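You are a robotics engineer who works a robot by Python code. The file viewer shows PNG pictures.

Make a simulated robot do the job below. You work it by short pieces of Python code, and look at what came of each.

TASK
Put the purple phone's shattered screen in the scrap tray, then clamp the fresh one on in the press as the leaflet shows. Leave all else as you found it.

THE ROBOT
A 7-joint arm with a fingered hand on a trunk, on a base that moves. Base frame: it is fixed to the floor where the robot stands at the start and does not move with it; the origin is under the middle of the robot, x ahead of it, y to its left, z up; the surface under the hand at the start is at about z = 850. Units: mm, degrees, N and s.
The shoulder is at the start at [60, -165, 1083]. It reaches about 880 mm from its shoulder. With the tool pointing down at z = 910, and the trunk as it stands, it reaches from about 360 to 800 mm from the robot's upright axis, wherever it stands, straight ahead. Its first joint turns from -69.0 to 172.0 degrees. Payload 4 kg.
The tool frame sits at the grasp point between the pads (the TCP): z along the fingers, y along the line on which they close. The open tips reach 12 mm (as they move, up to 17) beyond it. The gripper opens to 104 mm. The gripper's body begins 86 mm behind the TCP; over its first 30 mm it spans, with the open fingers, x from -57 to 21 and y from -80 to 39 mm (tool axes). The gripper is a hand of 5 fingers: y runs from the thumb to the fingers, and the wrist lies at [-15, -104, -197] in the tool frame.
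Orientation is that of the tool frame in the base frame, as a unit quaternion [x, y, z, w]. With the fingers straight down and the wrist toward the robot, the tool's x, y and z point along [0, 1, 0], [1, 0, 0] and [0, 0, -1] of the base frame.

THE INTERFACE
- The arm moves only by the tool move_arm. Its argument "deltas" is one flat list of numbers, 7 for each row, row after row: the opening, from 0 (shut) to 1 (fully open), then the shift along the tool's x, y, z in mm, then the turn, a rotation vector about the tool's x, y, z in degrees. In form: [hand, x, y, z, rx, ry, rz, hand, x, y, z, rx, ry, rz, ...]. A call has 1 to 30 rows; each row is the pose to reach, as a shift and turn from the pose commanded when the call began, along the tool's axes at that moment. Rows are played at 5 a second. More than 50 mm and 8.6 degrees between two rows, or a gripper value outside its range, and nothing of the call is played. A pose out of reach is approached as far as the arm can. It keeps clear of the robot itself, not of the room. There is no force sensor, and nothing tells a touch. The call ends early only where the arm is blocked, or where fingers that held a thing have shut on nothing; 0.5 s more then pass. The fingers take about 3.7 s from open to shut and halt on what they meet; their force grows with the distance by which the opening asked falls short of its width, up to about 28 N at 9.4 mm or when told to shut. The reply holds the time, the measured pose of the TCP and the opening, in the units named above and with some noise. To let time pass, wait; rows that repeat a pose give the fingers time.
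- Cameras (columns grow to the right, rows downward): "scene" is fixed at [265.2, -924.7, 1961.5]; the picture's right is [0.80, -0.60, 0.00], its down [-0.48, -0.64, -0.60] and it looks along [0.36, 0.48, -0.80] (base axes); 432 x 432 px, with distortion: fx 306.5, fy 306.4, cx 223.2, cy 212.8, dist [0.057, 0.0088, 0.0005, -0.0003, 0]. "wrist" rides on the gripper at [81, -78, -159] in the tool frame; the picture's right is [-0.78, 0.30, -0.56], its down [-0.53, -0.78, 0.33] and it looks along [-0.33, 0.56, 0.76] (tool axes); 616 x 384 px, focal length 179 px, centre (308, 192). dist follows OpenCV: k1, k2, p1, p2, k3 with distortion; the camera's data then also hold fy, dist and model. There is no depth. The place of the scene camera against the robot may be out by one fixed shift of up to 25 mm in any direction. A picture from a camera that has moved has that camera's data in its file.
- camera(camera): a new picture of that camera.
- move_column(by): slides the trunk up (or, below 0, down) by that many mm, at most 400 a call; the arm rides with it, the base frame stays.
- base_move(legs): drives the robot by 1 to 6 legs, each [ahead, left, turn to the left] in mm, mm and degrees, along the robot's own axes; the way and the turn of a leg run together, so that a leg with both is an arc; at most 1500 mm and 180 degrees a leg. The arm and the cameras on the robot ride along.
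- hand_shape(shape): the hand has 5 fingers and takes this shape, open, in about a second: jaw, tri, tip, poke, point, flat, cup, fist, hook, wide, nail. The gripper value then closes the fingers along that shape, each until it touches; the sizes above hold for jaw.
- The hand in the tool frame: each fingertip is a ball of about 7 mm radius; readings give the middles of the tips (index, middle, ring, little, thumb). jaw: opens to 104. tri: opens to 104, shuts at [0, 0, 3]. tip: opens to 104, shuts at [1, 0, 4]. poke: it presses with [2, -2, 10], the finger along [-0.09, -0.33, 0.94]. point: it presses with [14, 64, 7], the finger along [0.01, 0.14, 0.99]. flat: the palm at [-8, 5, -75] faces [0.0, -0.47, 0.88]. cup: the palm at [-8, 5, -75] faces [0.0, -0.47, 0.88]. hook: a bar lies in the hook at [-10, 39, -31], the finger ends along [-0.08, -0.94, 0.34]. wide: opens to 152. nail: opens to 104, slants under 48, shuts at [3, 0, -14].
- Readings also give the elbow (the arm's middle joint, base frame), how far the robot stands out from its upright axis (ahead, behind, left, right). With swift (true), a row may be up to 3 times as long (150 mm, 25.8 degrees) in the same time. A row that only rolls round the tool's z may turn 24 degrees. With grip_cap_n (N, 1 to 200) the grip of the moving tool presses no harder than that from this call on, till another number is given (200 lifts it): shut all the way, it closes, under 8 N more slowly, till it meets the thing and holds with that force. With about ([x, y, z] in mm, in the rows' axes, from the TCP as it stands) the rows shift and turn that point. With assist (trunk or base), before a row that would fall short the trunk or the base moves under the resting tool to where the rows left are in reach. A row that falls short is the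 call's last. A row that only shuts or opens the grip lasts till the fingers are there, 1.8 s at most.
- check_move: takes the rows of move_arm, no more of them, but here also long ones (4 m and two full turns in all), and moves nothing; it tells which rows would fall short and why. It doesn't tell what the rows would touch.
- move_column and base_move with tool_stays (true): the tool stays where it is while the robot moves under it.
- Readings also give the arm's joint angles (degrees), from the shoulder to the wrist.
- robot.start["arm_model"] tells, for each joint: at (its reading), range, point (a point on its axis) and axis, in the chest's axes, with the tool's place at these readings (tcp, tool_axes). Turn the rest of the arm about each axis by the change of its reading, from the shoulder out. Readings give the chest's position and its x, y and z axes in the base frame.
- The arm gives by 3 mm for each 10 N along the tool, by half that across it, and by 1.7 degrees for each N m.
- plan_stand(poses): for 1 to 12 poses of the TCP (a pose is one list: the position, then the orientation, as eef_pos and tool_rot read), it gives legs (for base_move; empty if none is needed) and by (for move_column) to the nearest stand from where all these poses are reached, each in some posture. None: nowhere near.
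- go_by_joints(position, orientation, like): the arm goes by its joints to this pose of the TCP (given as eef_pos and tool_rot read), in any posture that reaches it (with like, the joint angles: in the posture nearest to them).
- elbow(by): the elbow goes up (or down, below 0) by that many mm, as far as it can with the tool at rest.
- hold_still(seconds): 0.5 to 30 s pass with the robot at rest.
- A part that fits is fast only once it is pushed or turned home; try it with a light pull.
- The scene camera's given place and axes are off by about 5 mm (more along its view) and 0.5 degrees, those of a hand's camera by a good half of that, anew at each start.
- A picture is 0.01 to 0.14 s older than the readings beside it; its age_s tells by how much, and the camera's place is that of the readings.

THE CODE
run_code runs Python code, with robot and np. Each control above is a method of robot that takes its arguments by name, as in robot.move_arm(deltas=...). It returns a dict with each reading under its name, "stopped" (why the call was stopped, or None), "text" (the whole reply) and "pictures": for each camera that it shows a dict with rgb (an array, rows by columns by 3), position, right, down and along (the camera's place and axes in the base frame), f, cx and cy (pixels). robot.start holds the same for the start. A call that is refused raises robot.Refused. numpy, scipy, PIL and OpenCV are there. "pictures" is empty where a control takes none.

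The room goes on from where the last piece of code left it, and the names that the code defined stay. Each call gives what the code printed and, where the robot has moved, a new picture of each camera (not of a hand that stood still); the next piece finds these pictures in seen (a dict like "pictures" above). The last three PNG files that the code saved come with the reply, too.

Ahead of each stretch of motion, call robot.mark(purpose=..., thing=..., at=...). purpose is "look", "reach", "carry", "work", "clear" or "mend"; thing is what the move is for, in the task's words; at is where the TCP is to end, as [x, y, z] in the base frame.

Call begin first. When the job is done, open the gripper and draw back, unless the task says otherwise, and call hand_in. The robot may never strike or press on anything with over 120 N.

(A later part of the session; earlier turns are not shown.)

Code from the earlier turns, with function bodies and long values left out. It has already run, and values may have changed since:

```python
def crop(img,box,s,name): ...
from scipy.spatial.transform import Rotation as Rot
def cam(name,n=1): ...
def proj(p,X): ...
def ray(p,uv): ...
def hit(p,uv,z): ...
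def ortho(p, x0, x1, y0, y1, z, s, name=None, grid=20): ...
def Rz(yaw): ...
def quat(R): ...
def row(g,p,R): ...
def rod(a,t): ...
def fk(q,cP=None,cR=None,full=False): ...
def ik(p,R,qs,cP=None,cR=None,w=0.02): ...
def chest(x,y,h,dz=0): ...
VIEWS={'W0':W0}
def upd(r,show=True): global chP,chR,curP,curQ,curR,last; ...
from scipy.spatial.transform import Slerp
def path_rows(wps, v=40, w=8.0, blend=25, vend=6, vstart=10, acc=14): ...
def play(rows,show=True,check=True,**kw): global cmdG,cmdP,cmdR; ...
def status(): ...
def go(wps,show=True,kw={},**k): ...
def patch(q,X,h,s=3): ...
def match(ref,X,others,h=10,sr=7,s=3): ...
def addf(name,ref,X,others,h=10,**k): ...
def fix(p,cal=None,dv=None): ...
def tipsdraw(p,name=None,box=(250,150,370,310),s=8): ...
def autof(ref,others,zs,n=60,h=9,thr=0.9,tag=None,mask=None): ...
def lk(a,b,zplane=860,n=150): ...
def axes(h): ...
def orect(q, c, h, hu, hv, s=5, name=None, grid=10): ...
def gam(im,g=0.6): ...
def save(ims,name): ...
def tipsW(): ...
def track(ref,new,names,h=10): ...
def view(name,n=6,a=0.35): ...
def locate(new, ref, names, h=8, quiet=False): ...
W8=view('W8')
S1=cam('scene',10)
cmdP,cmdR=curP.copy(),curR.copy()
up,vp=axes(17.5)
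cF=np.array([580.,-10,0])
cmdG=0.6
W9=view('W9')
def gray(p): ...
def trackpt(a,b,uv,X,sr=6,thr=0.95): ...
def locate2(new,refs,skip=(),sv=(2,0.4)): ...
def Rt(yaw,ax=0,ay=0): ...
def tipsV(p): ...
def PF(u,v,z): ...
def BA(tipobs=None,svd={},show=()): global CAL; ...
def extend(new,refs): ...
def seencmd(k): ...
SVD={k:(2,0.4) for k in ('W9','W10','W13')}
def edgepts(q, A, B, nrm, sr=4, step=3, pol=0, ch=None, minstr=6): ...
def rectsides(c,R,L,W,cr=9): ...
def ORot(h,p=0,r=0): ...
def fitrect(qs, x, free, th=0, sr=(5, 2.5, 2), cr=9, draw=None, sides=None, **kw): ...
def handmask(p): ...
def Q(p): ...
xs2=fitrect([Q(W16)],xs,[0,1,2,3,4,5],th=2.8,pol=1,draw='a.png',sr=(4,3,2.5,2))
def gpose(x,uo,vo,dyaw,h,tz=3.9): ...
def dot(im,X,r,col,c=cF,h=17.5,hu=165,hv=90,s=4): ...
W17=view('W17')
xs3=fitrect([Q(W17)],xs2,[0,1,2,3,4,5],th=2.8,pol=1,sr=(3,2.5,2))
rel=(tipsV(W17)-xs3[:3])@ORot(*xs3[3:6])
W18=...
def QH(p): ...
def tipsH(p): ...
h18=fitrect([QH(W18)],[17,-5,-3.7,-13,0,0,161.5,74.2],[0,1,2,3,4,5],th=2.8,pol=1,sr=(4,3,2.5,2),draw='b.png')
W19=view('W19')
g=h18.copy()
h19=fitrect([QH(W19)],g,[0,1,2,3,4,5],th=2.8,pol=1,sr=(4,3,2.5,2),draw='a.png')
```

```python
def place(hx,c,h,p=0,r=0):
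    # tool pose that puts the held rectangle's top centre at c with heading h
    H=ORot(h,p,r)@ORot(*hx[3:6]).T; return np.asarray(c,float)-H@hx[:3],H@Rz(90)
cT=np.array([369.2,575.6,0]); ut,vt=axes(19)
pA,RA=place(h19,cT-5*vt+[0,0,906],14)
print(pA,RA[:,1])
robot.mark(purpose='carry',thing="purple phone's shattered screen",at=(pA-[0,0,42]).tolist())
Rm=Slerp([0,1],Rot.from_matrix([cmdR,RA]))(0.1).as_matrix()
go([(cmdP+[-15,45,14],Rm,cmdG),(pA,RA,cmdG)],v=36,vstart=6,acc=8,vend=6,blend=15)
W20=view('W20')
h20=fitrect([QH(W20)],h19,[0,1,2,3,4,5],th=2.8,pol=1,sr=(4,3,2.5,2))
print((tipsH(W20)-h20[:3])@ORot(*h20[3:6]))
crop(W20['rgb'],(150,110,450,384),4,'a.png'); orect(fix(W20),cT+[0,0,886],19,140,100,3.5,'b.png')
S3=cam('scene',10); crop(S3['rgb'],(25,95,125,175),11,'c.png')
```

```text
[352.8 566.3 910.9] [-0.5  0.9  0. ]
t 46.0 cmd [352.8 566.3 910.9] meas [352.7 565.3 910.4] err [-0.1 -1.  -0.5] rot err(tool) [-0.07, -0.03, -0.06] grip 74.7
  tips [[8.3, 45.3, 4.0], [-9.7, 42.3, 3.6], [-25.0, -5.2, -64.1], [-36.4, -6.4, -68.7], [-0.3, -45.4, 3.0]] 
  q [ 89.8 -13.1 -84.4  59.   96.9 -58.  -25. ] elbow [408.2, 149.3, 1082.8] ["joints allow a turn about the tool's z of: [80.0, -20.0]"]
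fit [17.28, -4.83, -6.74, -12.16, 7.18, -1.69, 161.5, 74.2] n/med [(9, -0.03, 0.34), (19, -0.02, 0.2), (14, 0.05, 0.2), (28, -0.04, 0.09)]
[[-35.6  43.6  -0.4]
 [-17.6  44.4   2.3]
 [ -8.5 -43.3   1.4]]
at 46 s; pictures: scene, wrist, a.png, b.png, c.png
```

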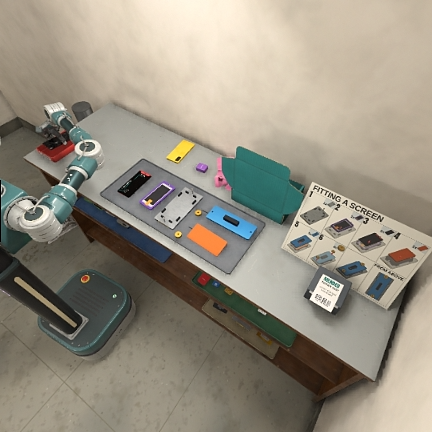

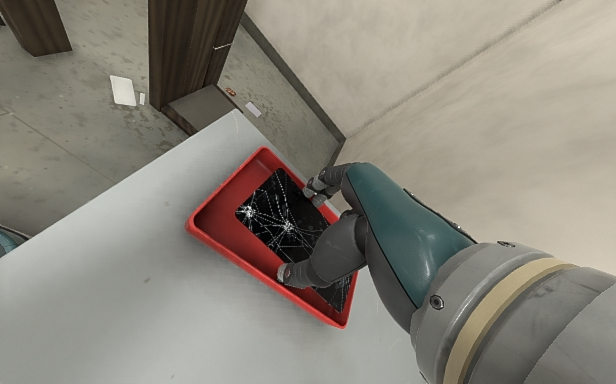

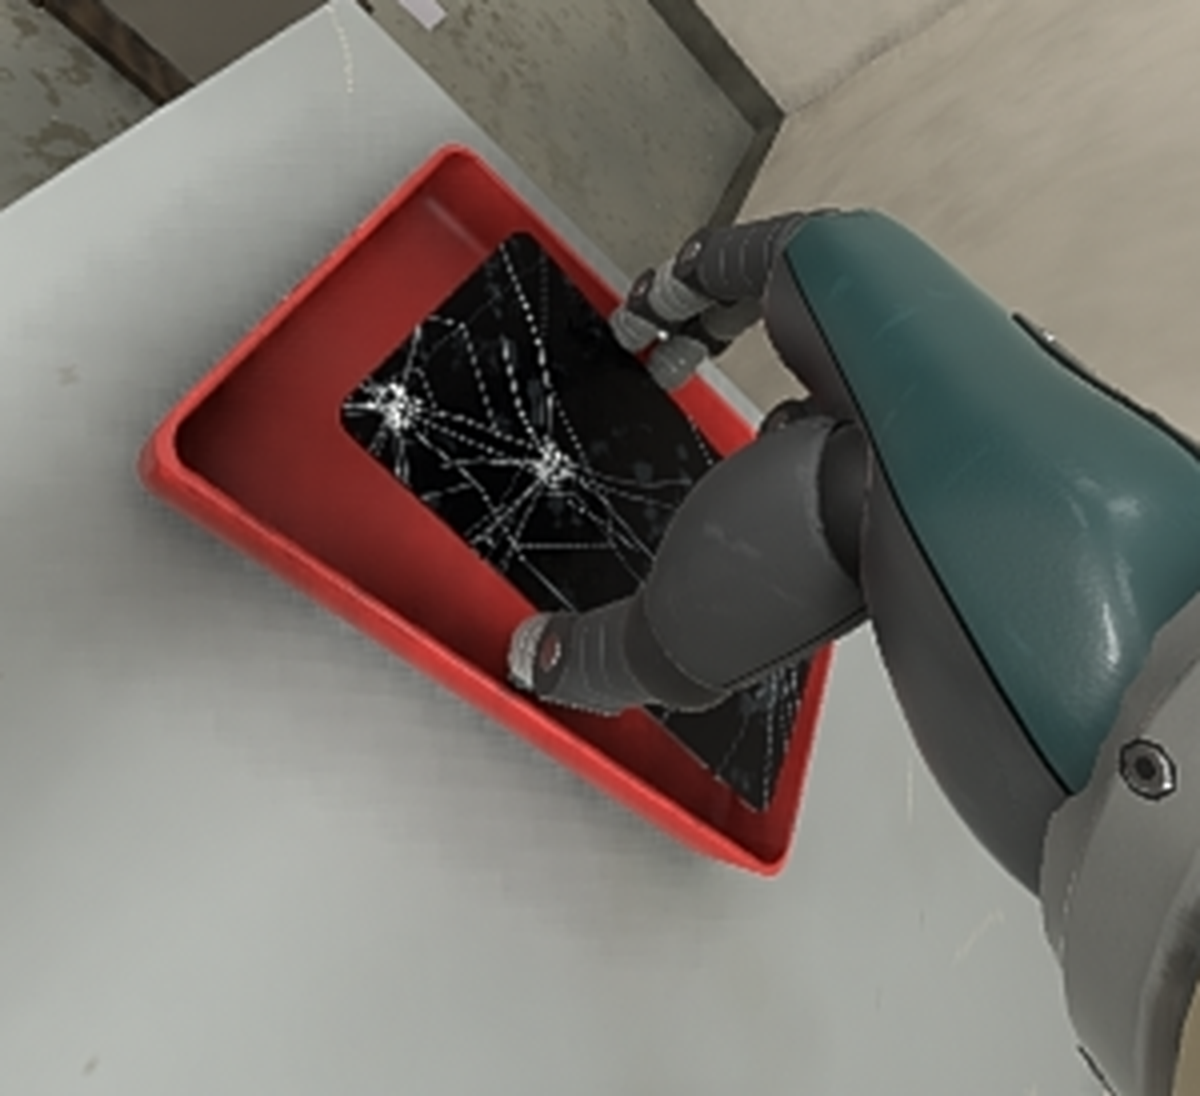

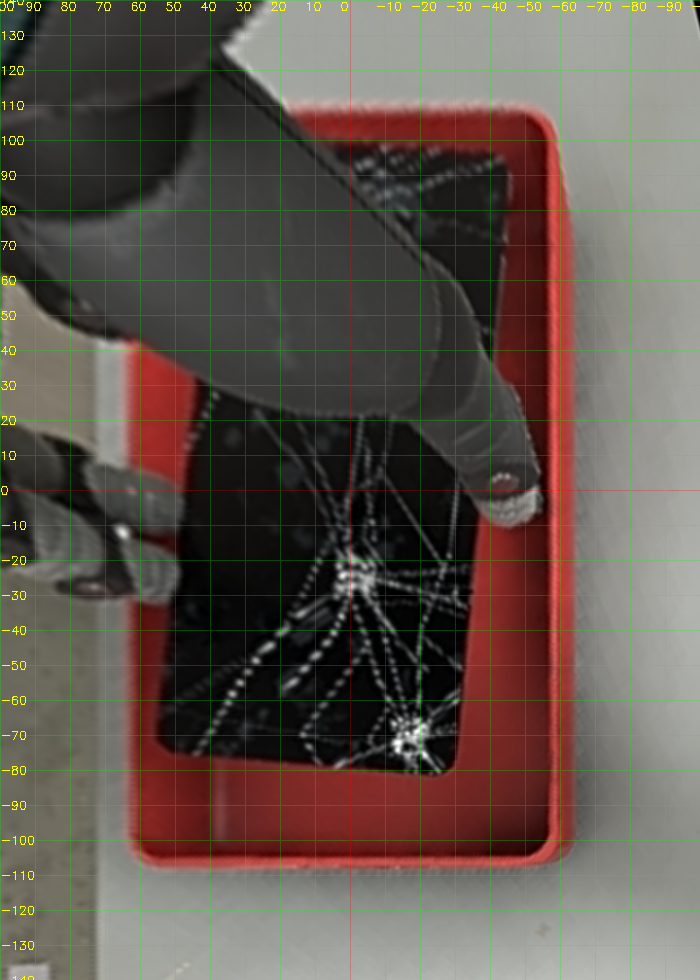

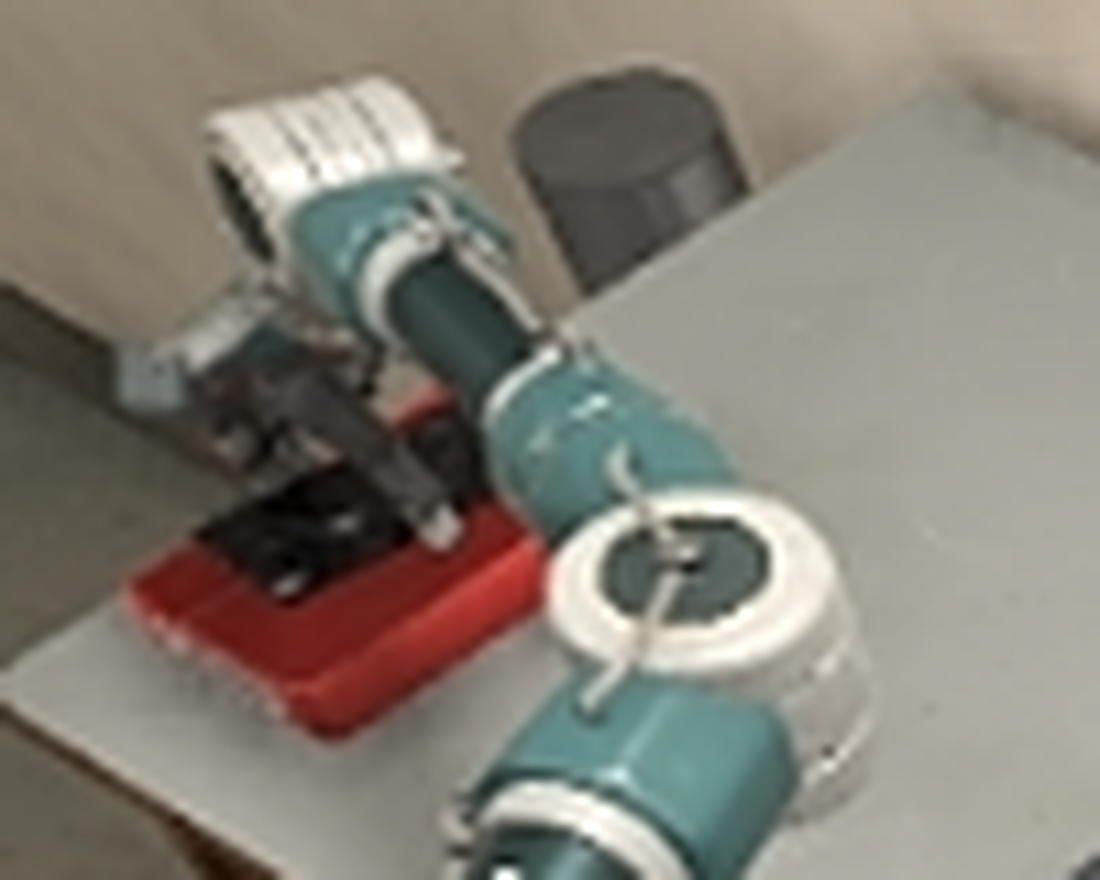

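```python
pB,RB=place(h20,cT-2.5*vt+[0,0,868.5],15,4.5,0)
print((pB+W20['tips'][[0,1,4]]@RB.T-cT)@np.stack([ut,vt,[0,0,1]],1))
rows=path_rows([(pB,RB,cmdG)],v=14,vstart=6,acc=6,vend=4)
play(rows,show=False)
robot.mark(purpose='clear',thing="purple phone's shattered screen",at=(pB+[0,0,60]).tolist())
play([(pB,RB,0.78)]); print(last['chest position'])
W21=view('W21'); crop(W21['rgb'],(150,90,450,384),4,'a.png')
S4=cam('scene',20); ortho(S4,400,900,-520,260,862,1.9,'b.png',50); crop(S4['rgb'],(110,155,270,280),9,'c.png')
```

```text
[[-32.4  43.5 870.8]
 [-14.2  43.  872.1]
 [-11.3 -45.1 870.6]]
t 48.6 cmd [352.2 569.4 874.4] meas [351.2 568.5 874.5] err [-1.  -0.9  0.1] rot err(tool) [0.04, -0.1, -0.33] grip 80.5
  tips [[9.1, 48.5, 4.2], [-8.7, 43.9, 3.9], [-25.0, -5.2, -64.1], [-36.4, -6.4, -68.7], [-0.3, -47.5, 3.7]] 
  q [ 85.4 -14.1 -84.6  56.   96.7 -57.1 -28.5] elbow [406.6, 152.2, 1057.0] ["joints allow a turn about the tool's z of: [80.0, -20.0]"]
[31.2, 55.3, 1083.6]
at 49 s; pictures: scene, wrist, a.png, b.png, c.png
```

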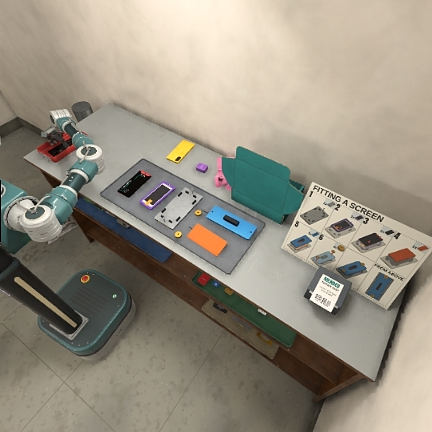

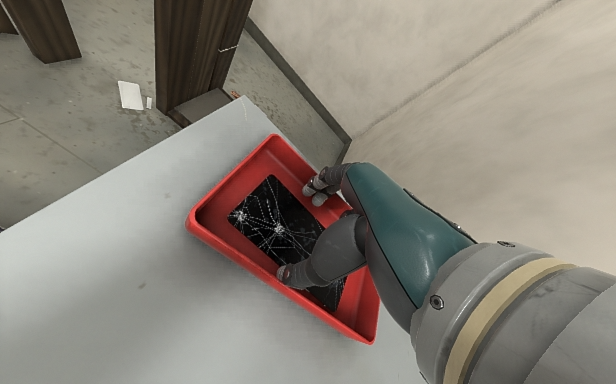

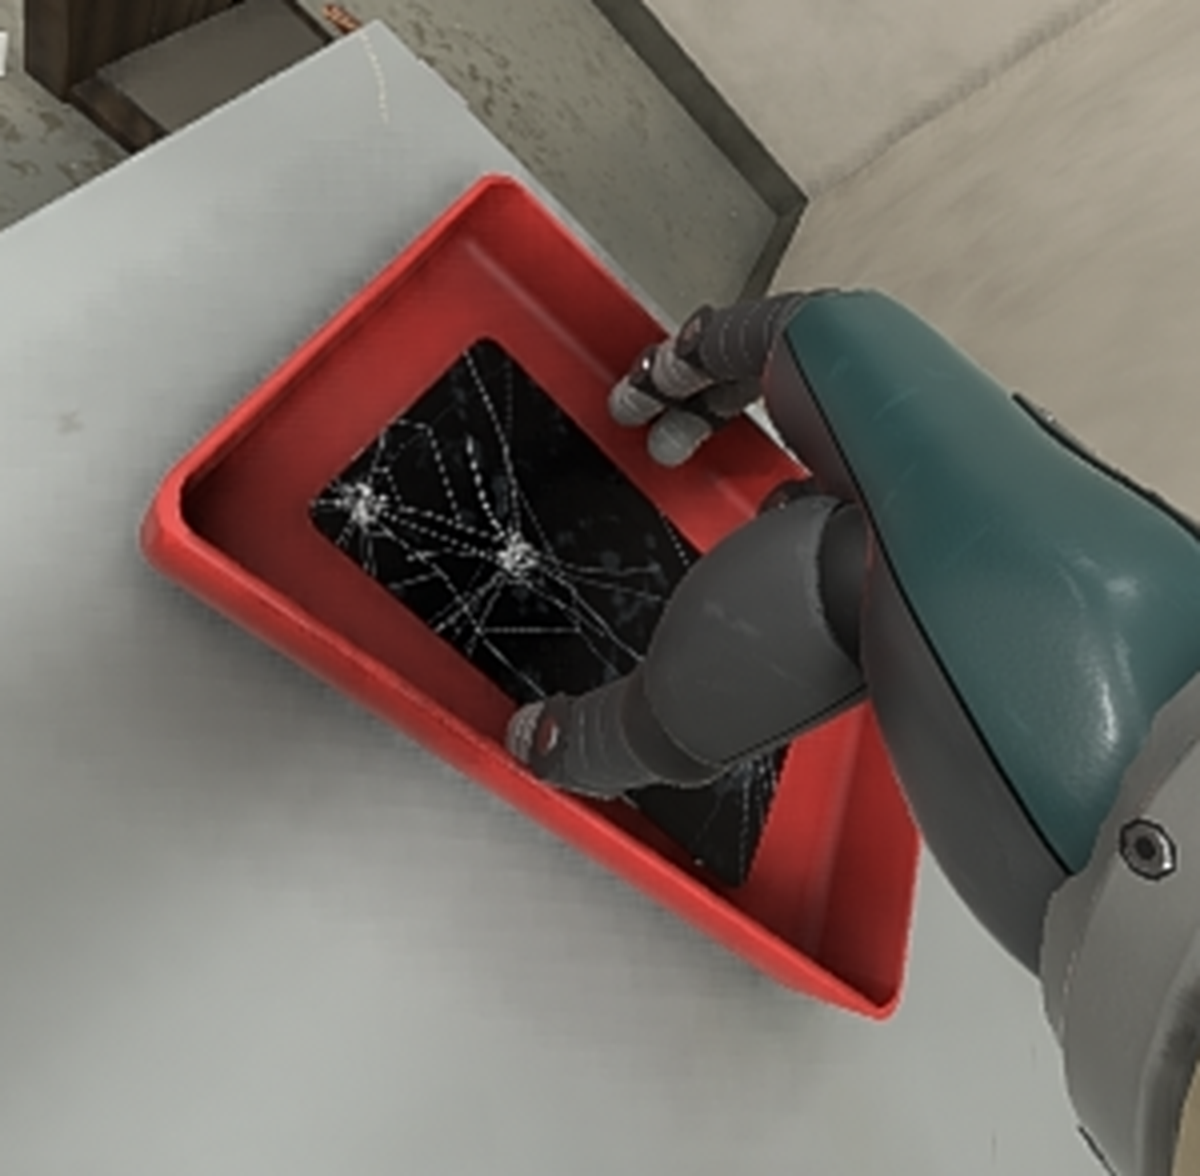

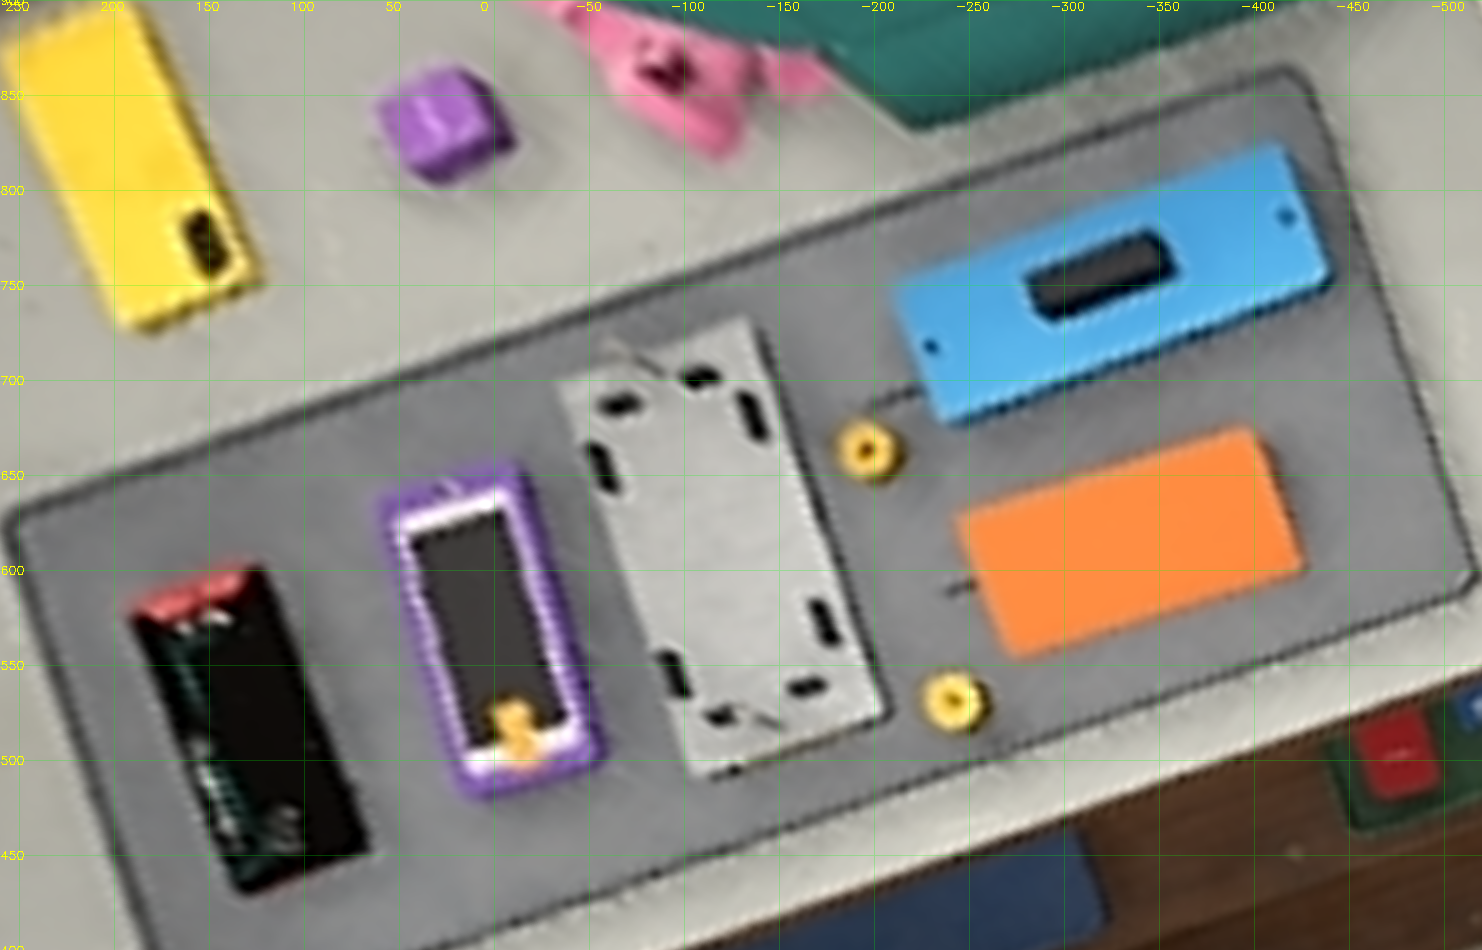

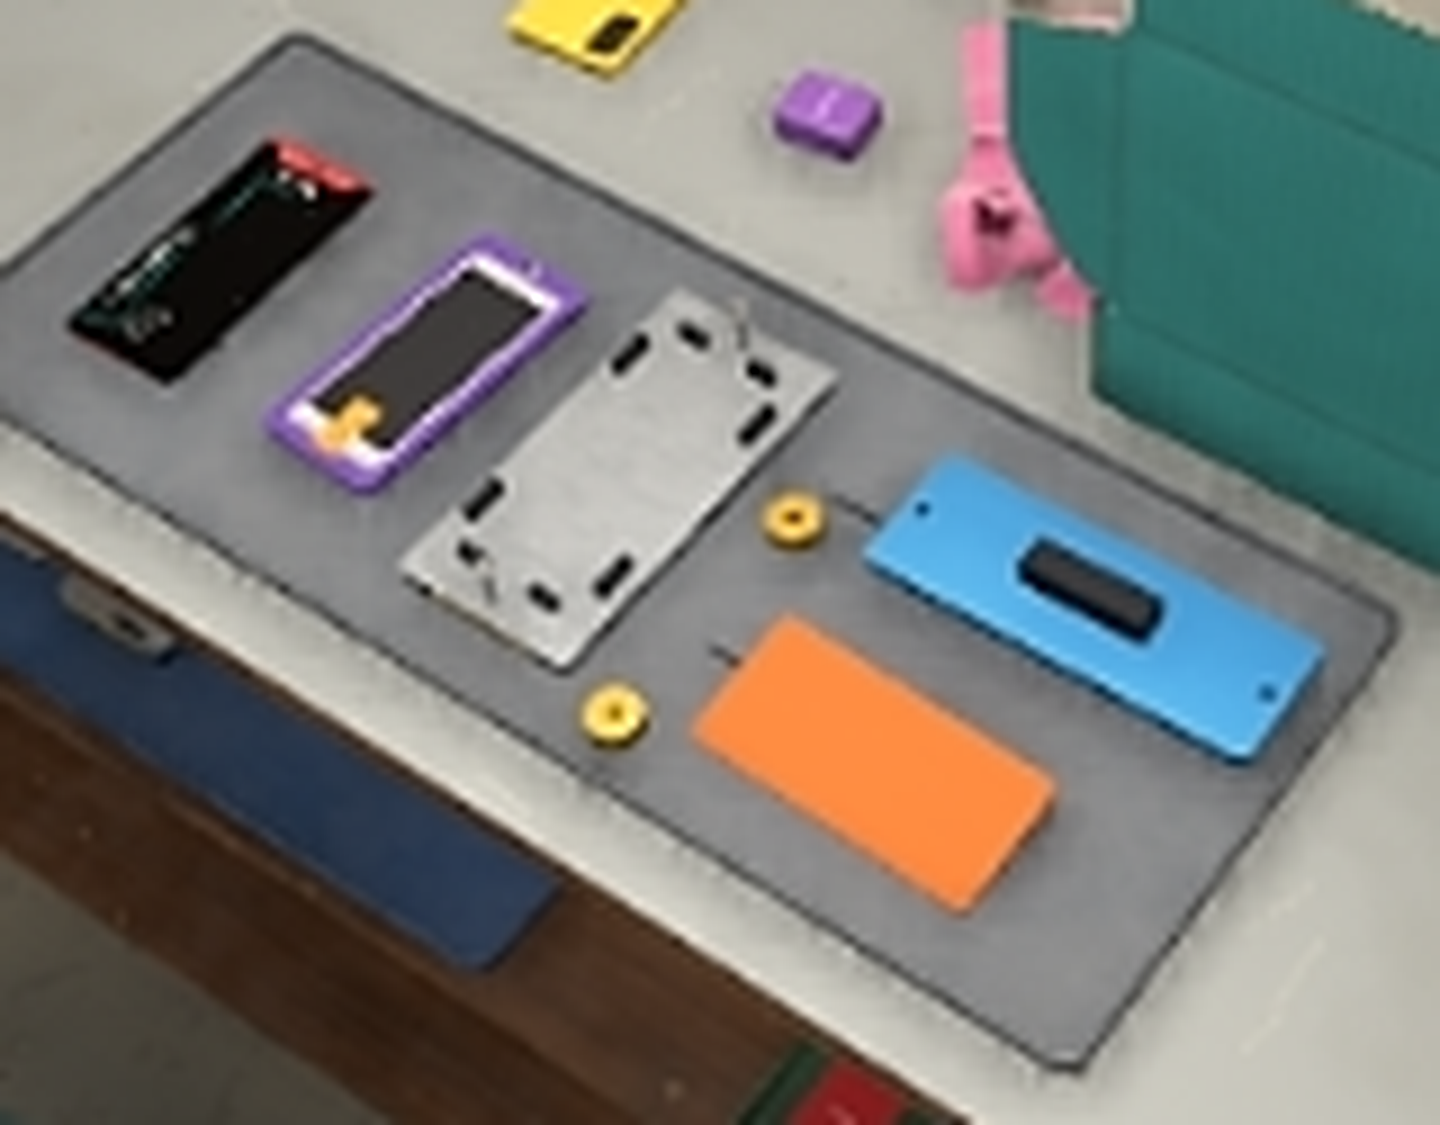

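```python
print(fitrect([Q(W21)],[*(cT-2.5*vt)[:2],859.5,15,0,0,161.5,74.2],[0,1,2,3,4,5],th=2.8,pol=1,ch=[1,0,0]))
cPh=cF+4.5*up
robot.mark(purpose='reach',thing="purple phone",at=(cPh+[0,0,870]).tolist())
rows=path_rows([(cmdP+[0,0,60],cmdR,0.74),(cPh+[-35,90,935],Rz(108),0.87),(cPh+[0,0,905],Rz(107.2),0.87)],v=48,vstart=8,acc=10,blend=14)
play(rows); print(last['chest position'])
W22=view('W22'); locate2('W22',['W4','W3','W2'])
orect(fix(W22),cPh+[0,0,866.7],17.2,110,150,4.5,'a.png'); S5=cam('scene',8); crop(S5['rgb'],(25,115,105,175),10,'b.png')
```

```text
fit [369.22, 571.54, 854.66, 14.34, 0.11, 0.2, 161.5, 74.2] n/med [(8, 0.02, 0.09), (19, 0.05, 0.09), (29, 0.01, 0.05), (30, 0.0, 0.11)]
[369.2 571.5 854.7  14.3   0.1   0.2 161.5  74.2]
t 53.8 cmd [584.3  -8.6 905. ] meas [583.4 -10.2 907. ] err [-0.9 -1.6  2. ] rot err(tool) [-0.21, -0.15, -0.29] grip 88.0
  tips [[9.4, 52.0, 3.5], [-8.6, 51.4, 4.1], [-24.9, -6.4, -54.8], [-37.3, -7.6, -61.8], [0.1, -52.9, 2.5]] 
  q [ 86.1  73.1 -81.3  94.7 122.  -77.5 -64.1] elbow [386.9, -315.5, 1075.1] ["joints allow a turn about the tool's z of: [210.0, -120.0]"]
[30.7, 50.0, 1081.9]
W22 34 pts; seen TCP - cmd [-0.48, -1.19, 1.13] rot [-0.15, -0.2, -0.09] sd [0.08, 0.06, 0.16, 0.02, 0.02, 0.02] med res 0.24
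at 54 s; pictures: scene, wrist, a.png, b.png
```

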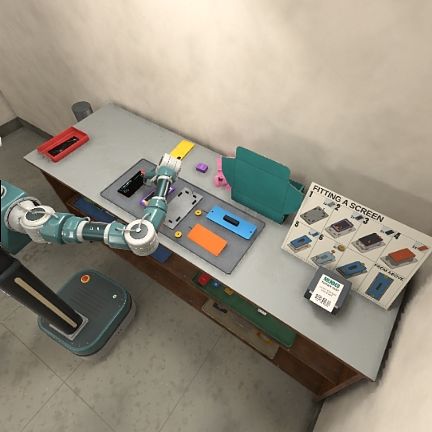

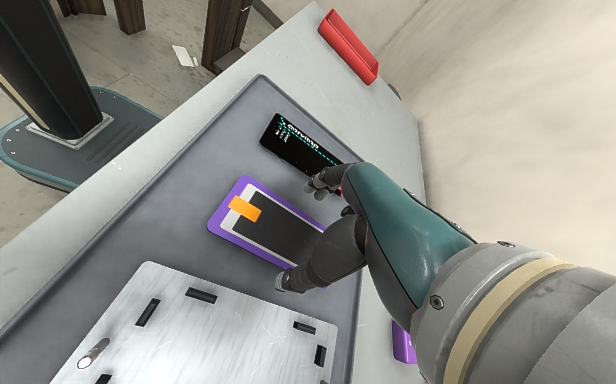

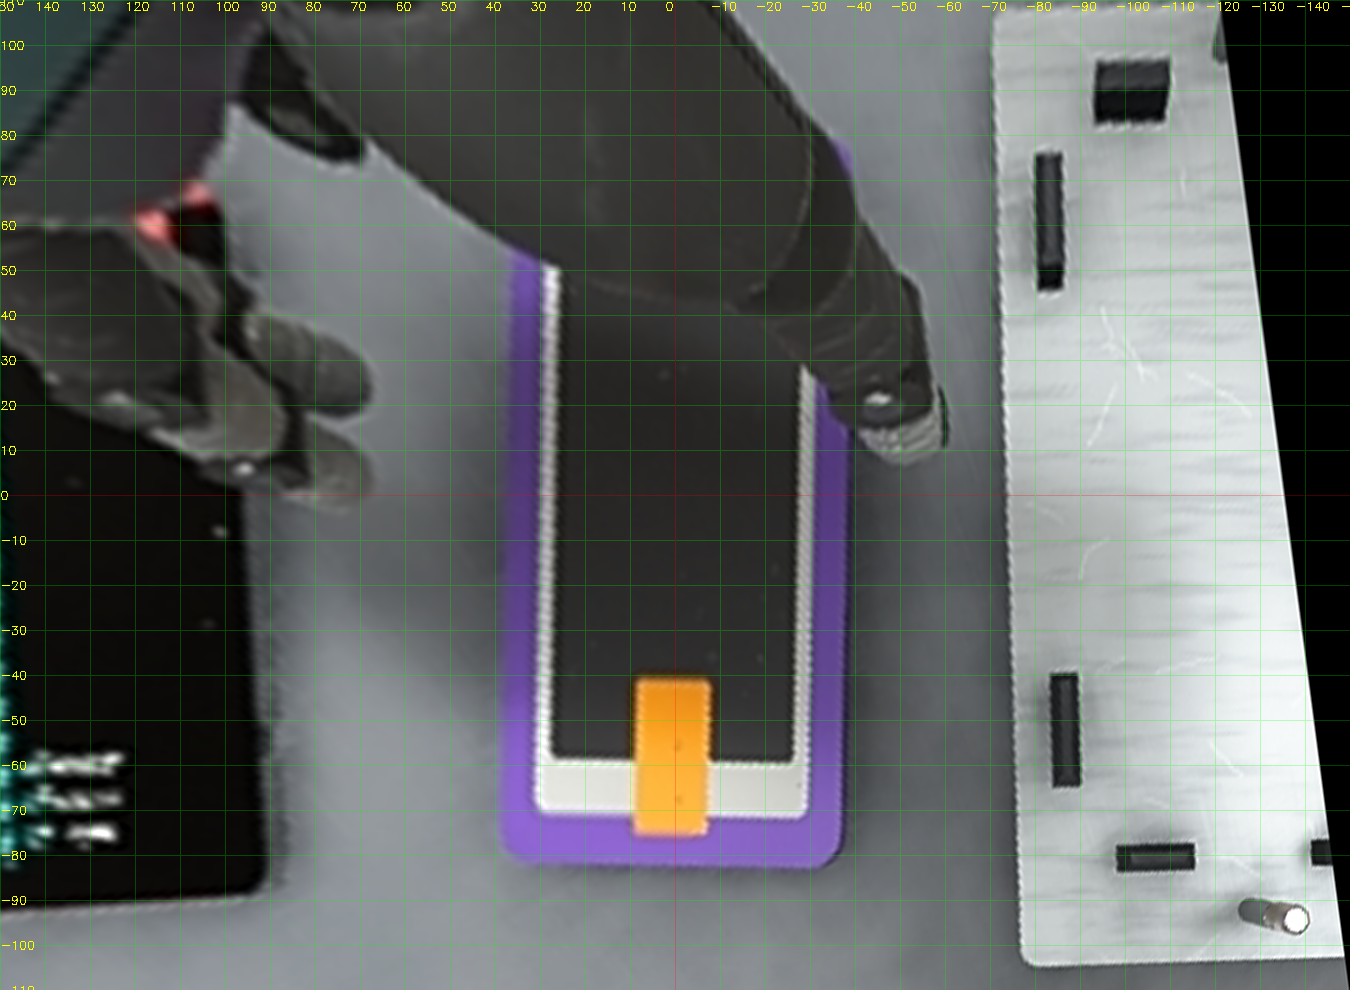

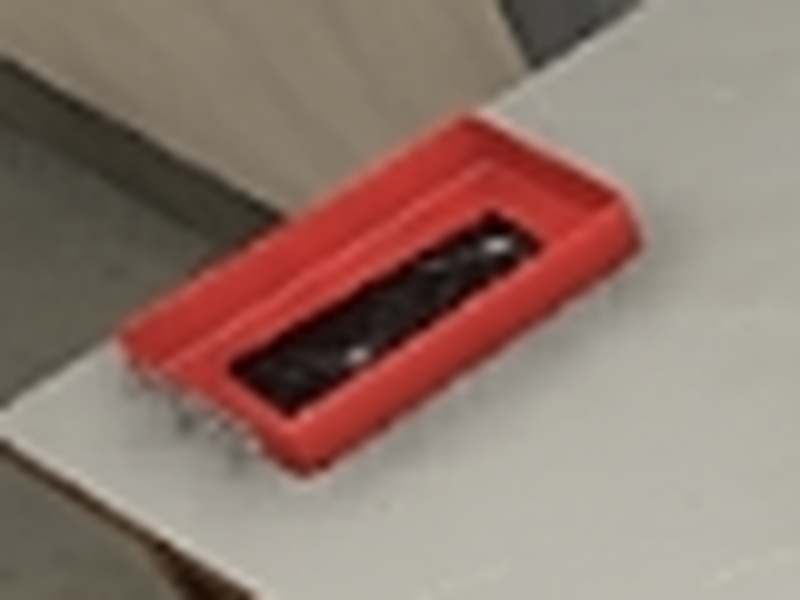

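```python
extend('W22',['W4','W3','W2']); SVD['W22']=(1,0.2)
PUR=[0.3,-0.8,0.5]
xph=fitrect([Q(W22)],[584.3,-8.6,866.3,16.3,0,0,163.5,76],[0,1,3,7],th=6,pol=-1,ch=PUR,sr=(3,2))
fitrect([Q(W8),Q(W9)],[584.3,-8.6,866.3,17.5,0,0,163.5,76],[0,1,3,6,7],th=6,pol=-1,ch=PUR,sr=(2,1.5))
xp=fitrect([Q(VIEWS[k]) for k in ('W1','W2','W3','W4','W8','W22','W14')],[625,-129,863,19,0,0,216,103],[0,1,2,3,6,7],th=0,pol=-1,sr=(3,2),cr=5)
xf=fitrect([Q(VIEWS[k]) for k in ('W1','W2','W3','W4','W22')],[533,120,862.5,21,0,0,161.5,74.2],[0,1,3,6,7],th=2.8,pol=1,ch=[0,.7,.7],sr=(3,2))
save([orect(fix(VIEWS[k]),xp[:3],xp[3],120,60,4.2) for k in ('W1','W22','W14')],'a.png')
save([orect(fix(VIEWS[k]),xp[:3],xp[3],120,60,4.2) for k in ('W10','W16','W19')],'b.png')
crop(gam(W19['rgb']),(285,290,425,384),10,'c.png')
```

```text
fit [583.76, -8.44, 866.3, 16.12, 0.0, 0.0, 163.5, 74.84] n/med [0, (19, 0.01, 0.02), (41, -0.0, 0.07), (28, 0.01, 0.08)]
fit [584.37, -8.45, 866.3, 16.52, 0.0, 0.0, 163.04, 75.43] n/med [(4, -0.0, 0.07), (4, 0.04, 0.05), (23, 0.01, 0.03), (4, -0.09, 0.19), (7, 0.06, 0.16), (2, -0.17, 0.17), (4, -0.02, 0.07), (3, 0.08, 0.09)]
fit [626.23, -127.38, 862.5, 18.96, 0.0, 0.0, 217.29, 104.76] n/med [0, (32, -0.1, 0.17), (34, -0.02, 0.11), (27, 0.01, 0.07), (13, 0.02, 0.02), (27, -0.0, 0.01), (70, -0.09, 0.09), 0, (7, -0.01, 0.01), (22, 0.01, 0.01), (70, -0.0, 0.01), 0, (6, 0.02, 0.04), (20, 0.02, 0.02), (70, 0.0, 0.01), 0, (9, -0.01, 0.01), (23, 0.02, 0.02), (70, 0.01, 0.1), 0, (15, -0.06, 0.07), (23, 0.02, 0.02), (70, 0.01, 0.09), 0, 0, (13, -0.1, 0.1), (68, -0.01, 0.09), 0]
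fit [534.11, 120.4, 862.5, 20.95, 0.0, 0.0, 163.31, 73.98] n/med [(19, -0.07, 0.14), (5, 0.22, 0.22), (48, -0.1, 0.1), (49, 0.31, 0.31), (13, 0.2, 0.43), (19, -0.06, 0.06), (22, 0.15, 0.15), (48, -0.11, 0.13), 0, (19, -0.07, 0.07), (31, 0.11, 0.11), (18, -0.13, 0.13), 0, (19, -0.0, 0.0), (35, 0.11, 0.11), (19, -0.13, 0.13), 0, (19, -0.0, 0.0), (44, 0.1, 0.11), (26, -0.17, 0.17)]
at 54 s; pictures: a.png, b.png, c.png
```

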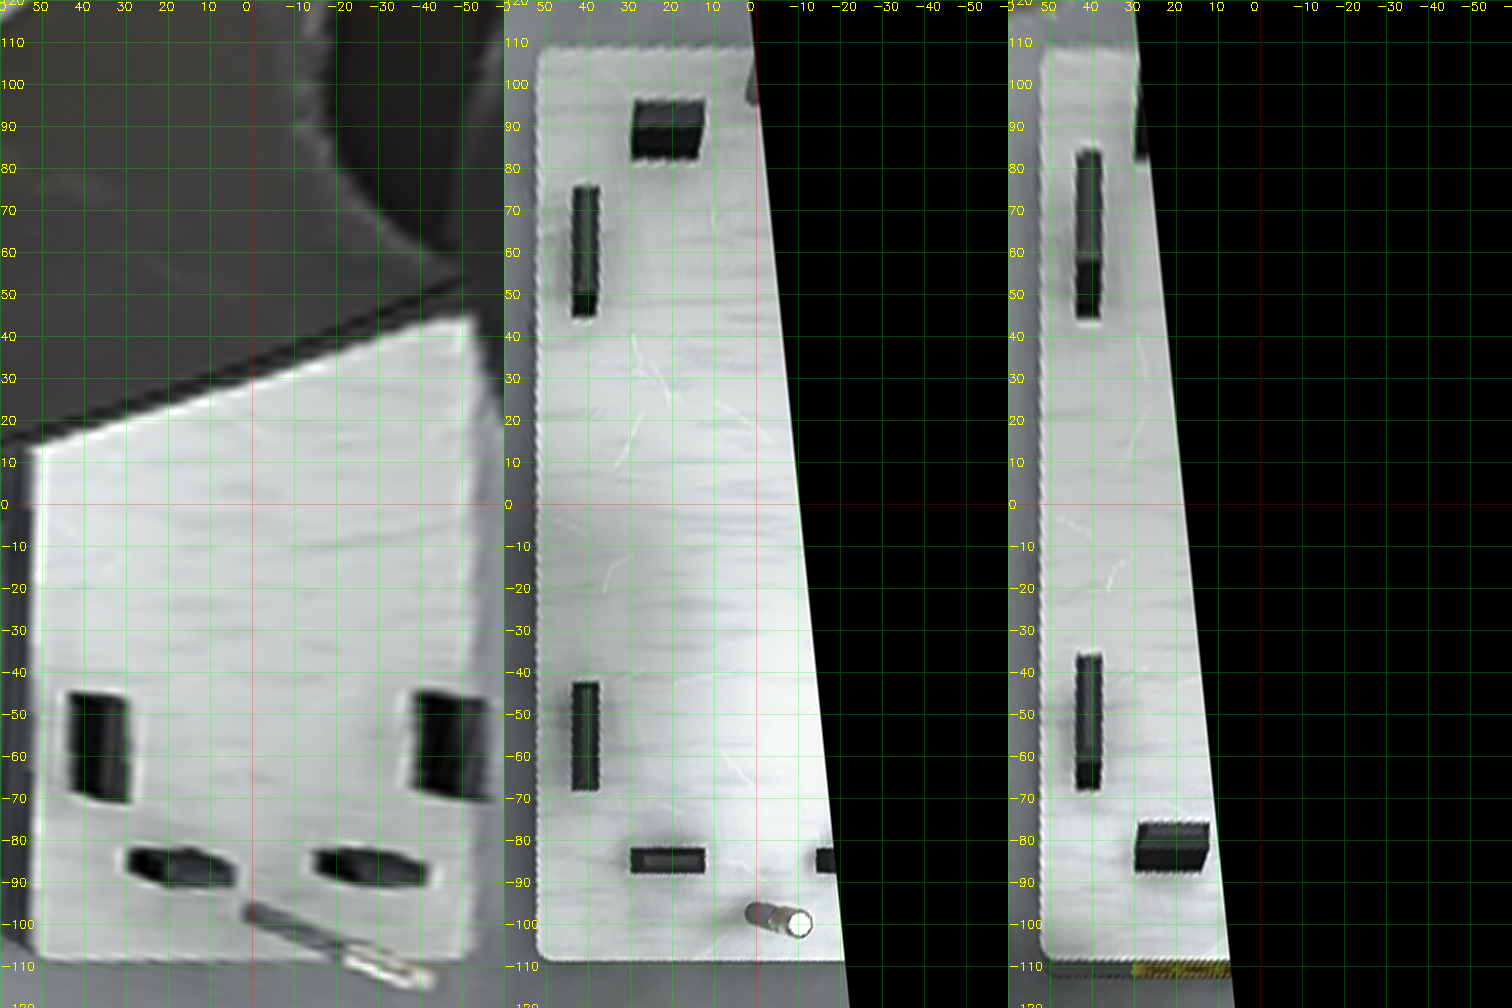

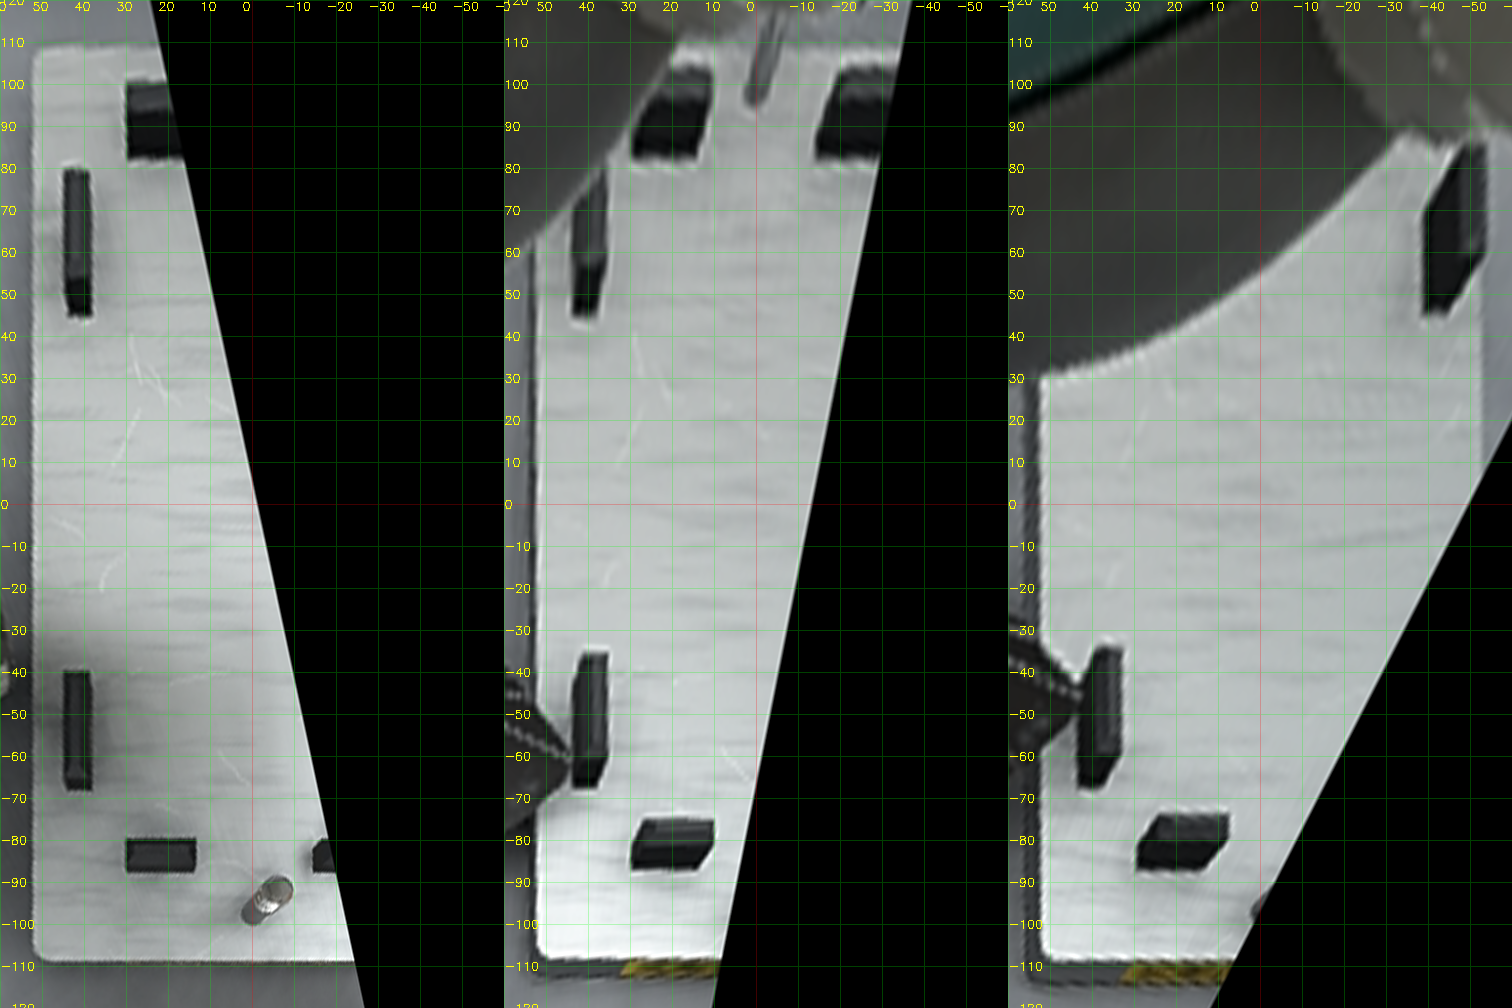

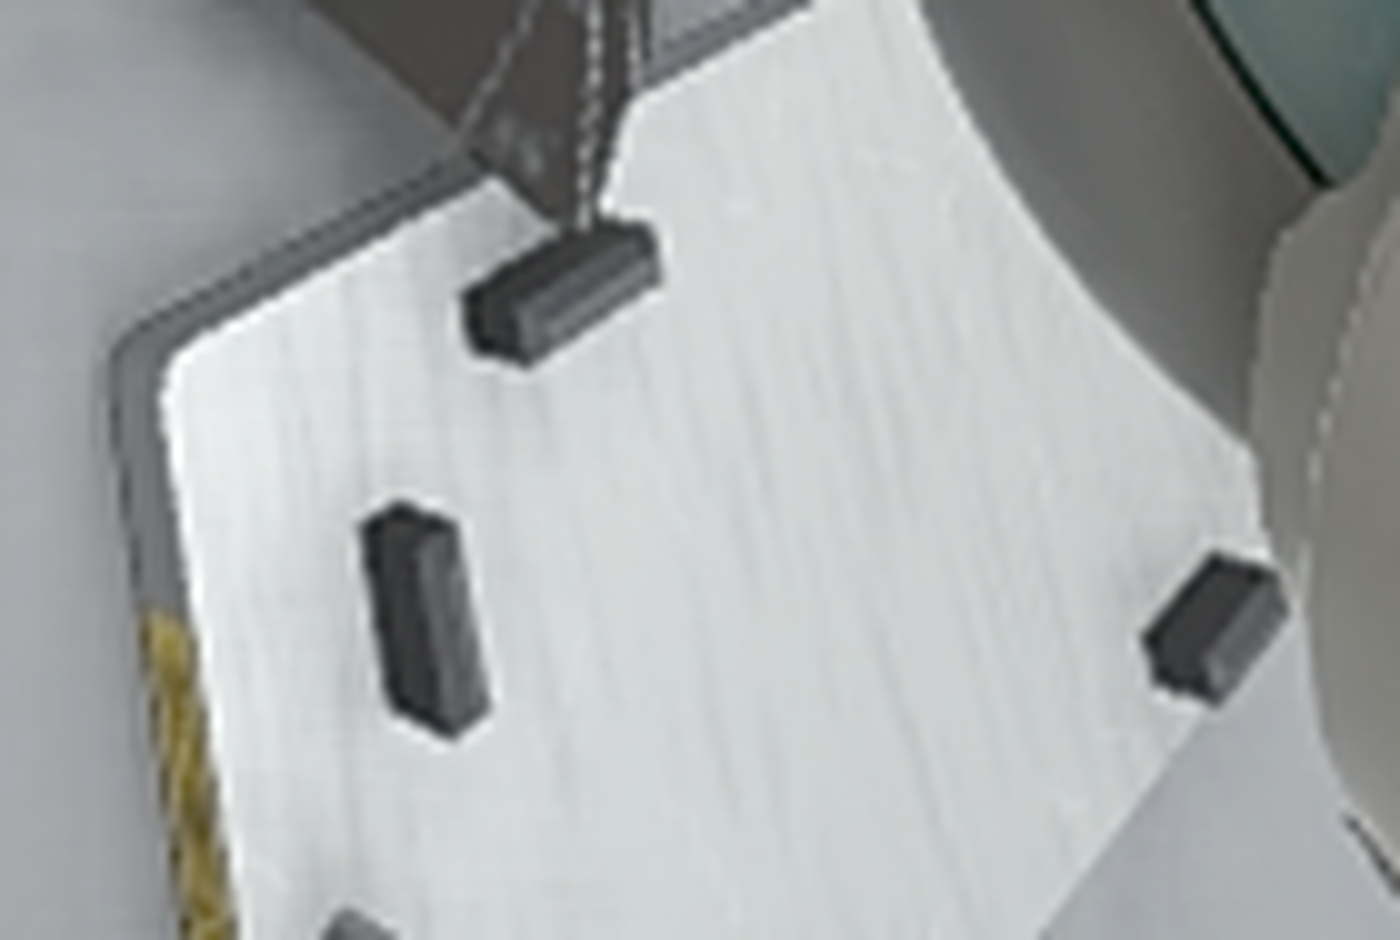

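```python
def offs(p):
    q=fix(p); return q['E']-p['cmdP'], p['cmdR'].T@q['RR']
off,offR=offs(W22)
pG,RG=gpose(xph,0,0.3,0,-2.4,3.6)
go([(pG-off*[1,1,0.5],RG@offR.T,0.87)],v=16,vstart=6,acc=7,vend=4)
W23=view('W23'); locate2('W23',['W22','W4','W3','W2'])
rel=(tipsV(W23)-xph[:3])@ORot(*xph[3:6]); print(rel,last['chest position'])
if rel[:,2].max()<-0.8:
    play([(cmdP,cmdR,0.55)]*3,grip_cap_n=9)
    W24=view('W24'); tipsdraw(W24,'b.png',(190,130,400,330),5)
    h24=fitrect([QH(W24)],[0,0,-1.5,0,0,0,163.1,75],[0,1,2,3,4,5],th=6,pol=-1,ch=PUR,sr=(3,2),draw='a.png')
```

```text
t 55.2 cmd [584.2  -7.  866.9] meas [584.5  -5.3 866.1] err [ 0.3  1.7 -0.8] rot err(tool) [-0.15, -0.2, -0.18] grip 88.0
  tips [[9.4, 52.0, 3.5], [-8.6, 51.4, 4.1], [-24.9, -6.4, -54.8], [-37.3, -7.6, -61.8], [0.1, -52.9, 2.5]] 
  q [ 81.6  73.  -82.4  95.  120.5 -72.3 -65.4] elbow [388.1, -313.9, 1067.5] ["joints allow a turn about the tool's z of: [210.0, -130.0]"]
W23 30 pts; seen TCP - cmd [0.53, 0.64, -0.46] rot [-0.16, -0.27, 0.03] sd [0.08, 0.06, 0.13, 0.03, 0.02, 0.02] med res 0.66
[[ -7.8  53.8  -3.3]
 [ 10.2  53.2  -3.9]
 [  1.3 -51.1  -2.3]] [30.7, 50.0, 1081.9]
t 56.8 cmd [584.2  -7.  866.9] meas [584.8  -5.  866.4] err [ 0.6  2.  -0.5] rot err(tool) [-0.15, -0.2, -0.07] grip 71.9
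  tips [[9.1, 41.8, 4.3], [-8.1, 42.2, 4.2], [-25.3, -7.0, -63.6], [-36.6, -8.0, -68.5], [0.0, -43.6, 3.0]] 
  q [ 81.7  72.9 -82.4  95.  120.4 -72.3 -65.4] elbow [388.1, -313.9, 1067.5] ["joints allow a turn about the tool's z of: [210.0, -130.0]"]
fit [-2.05, -0.24, -0.71, 0.35, 0.3, -0.43, 163.1, 75.0] n/med [(1, 0.0, 0.0), (20, -0.03, 0.05), (21, -0.01, 0.05), (22, -0.0, 0.08)]
at 57 s; pictures: scene, wrist, b.png, a.png
```

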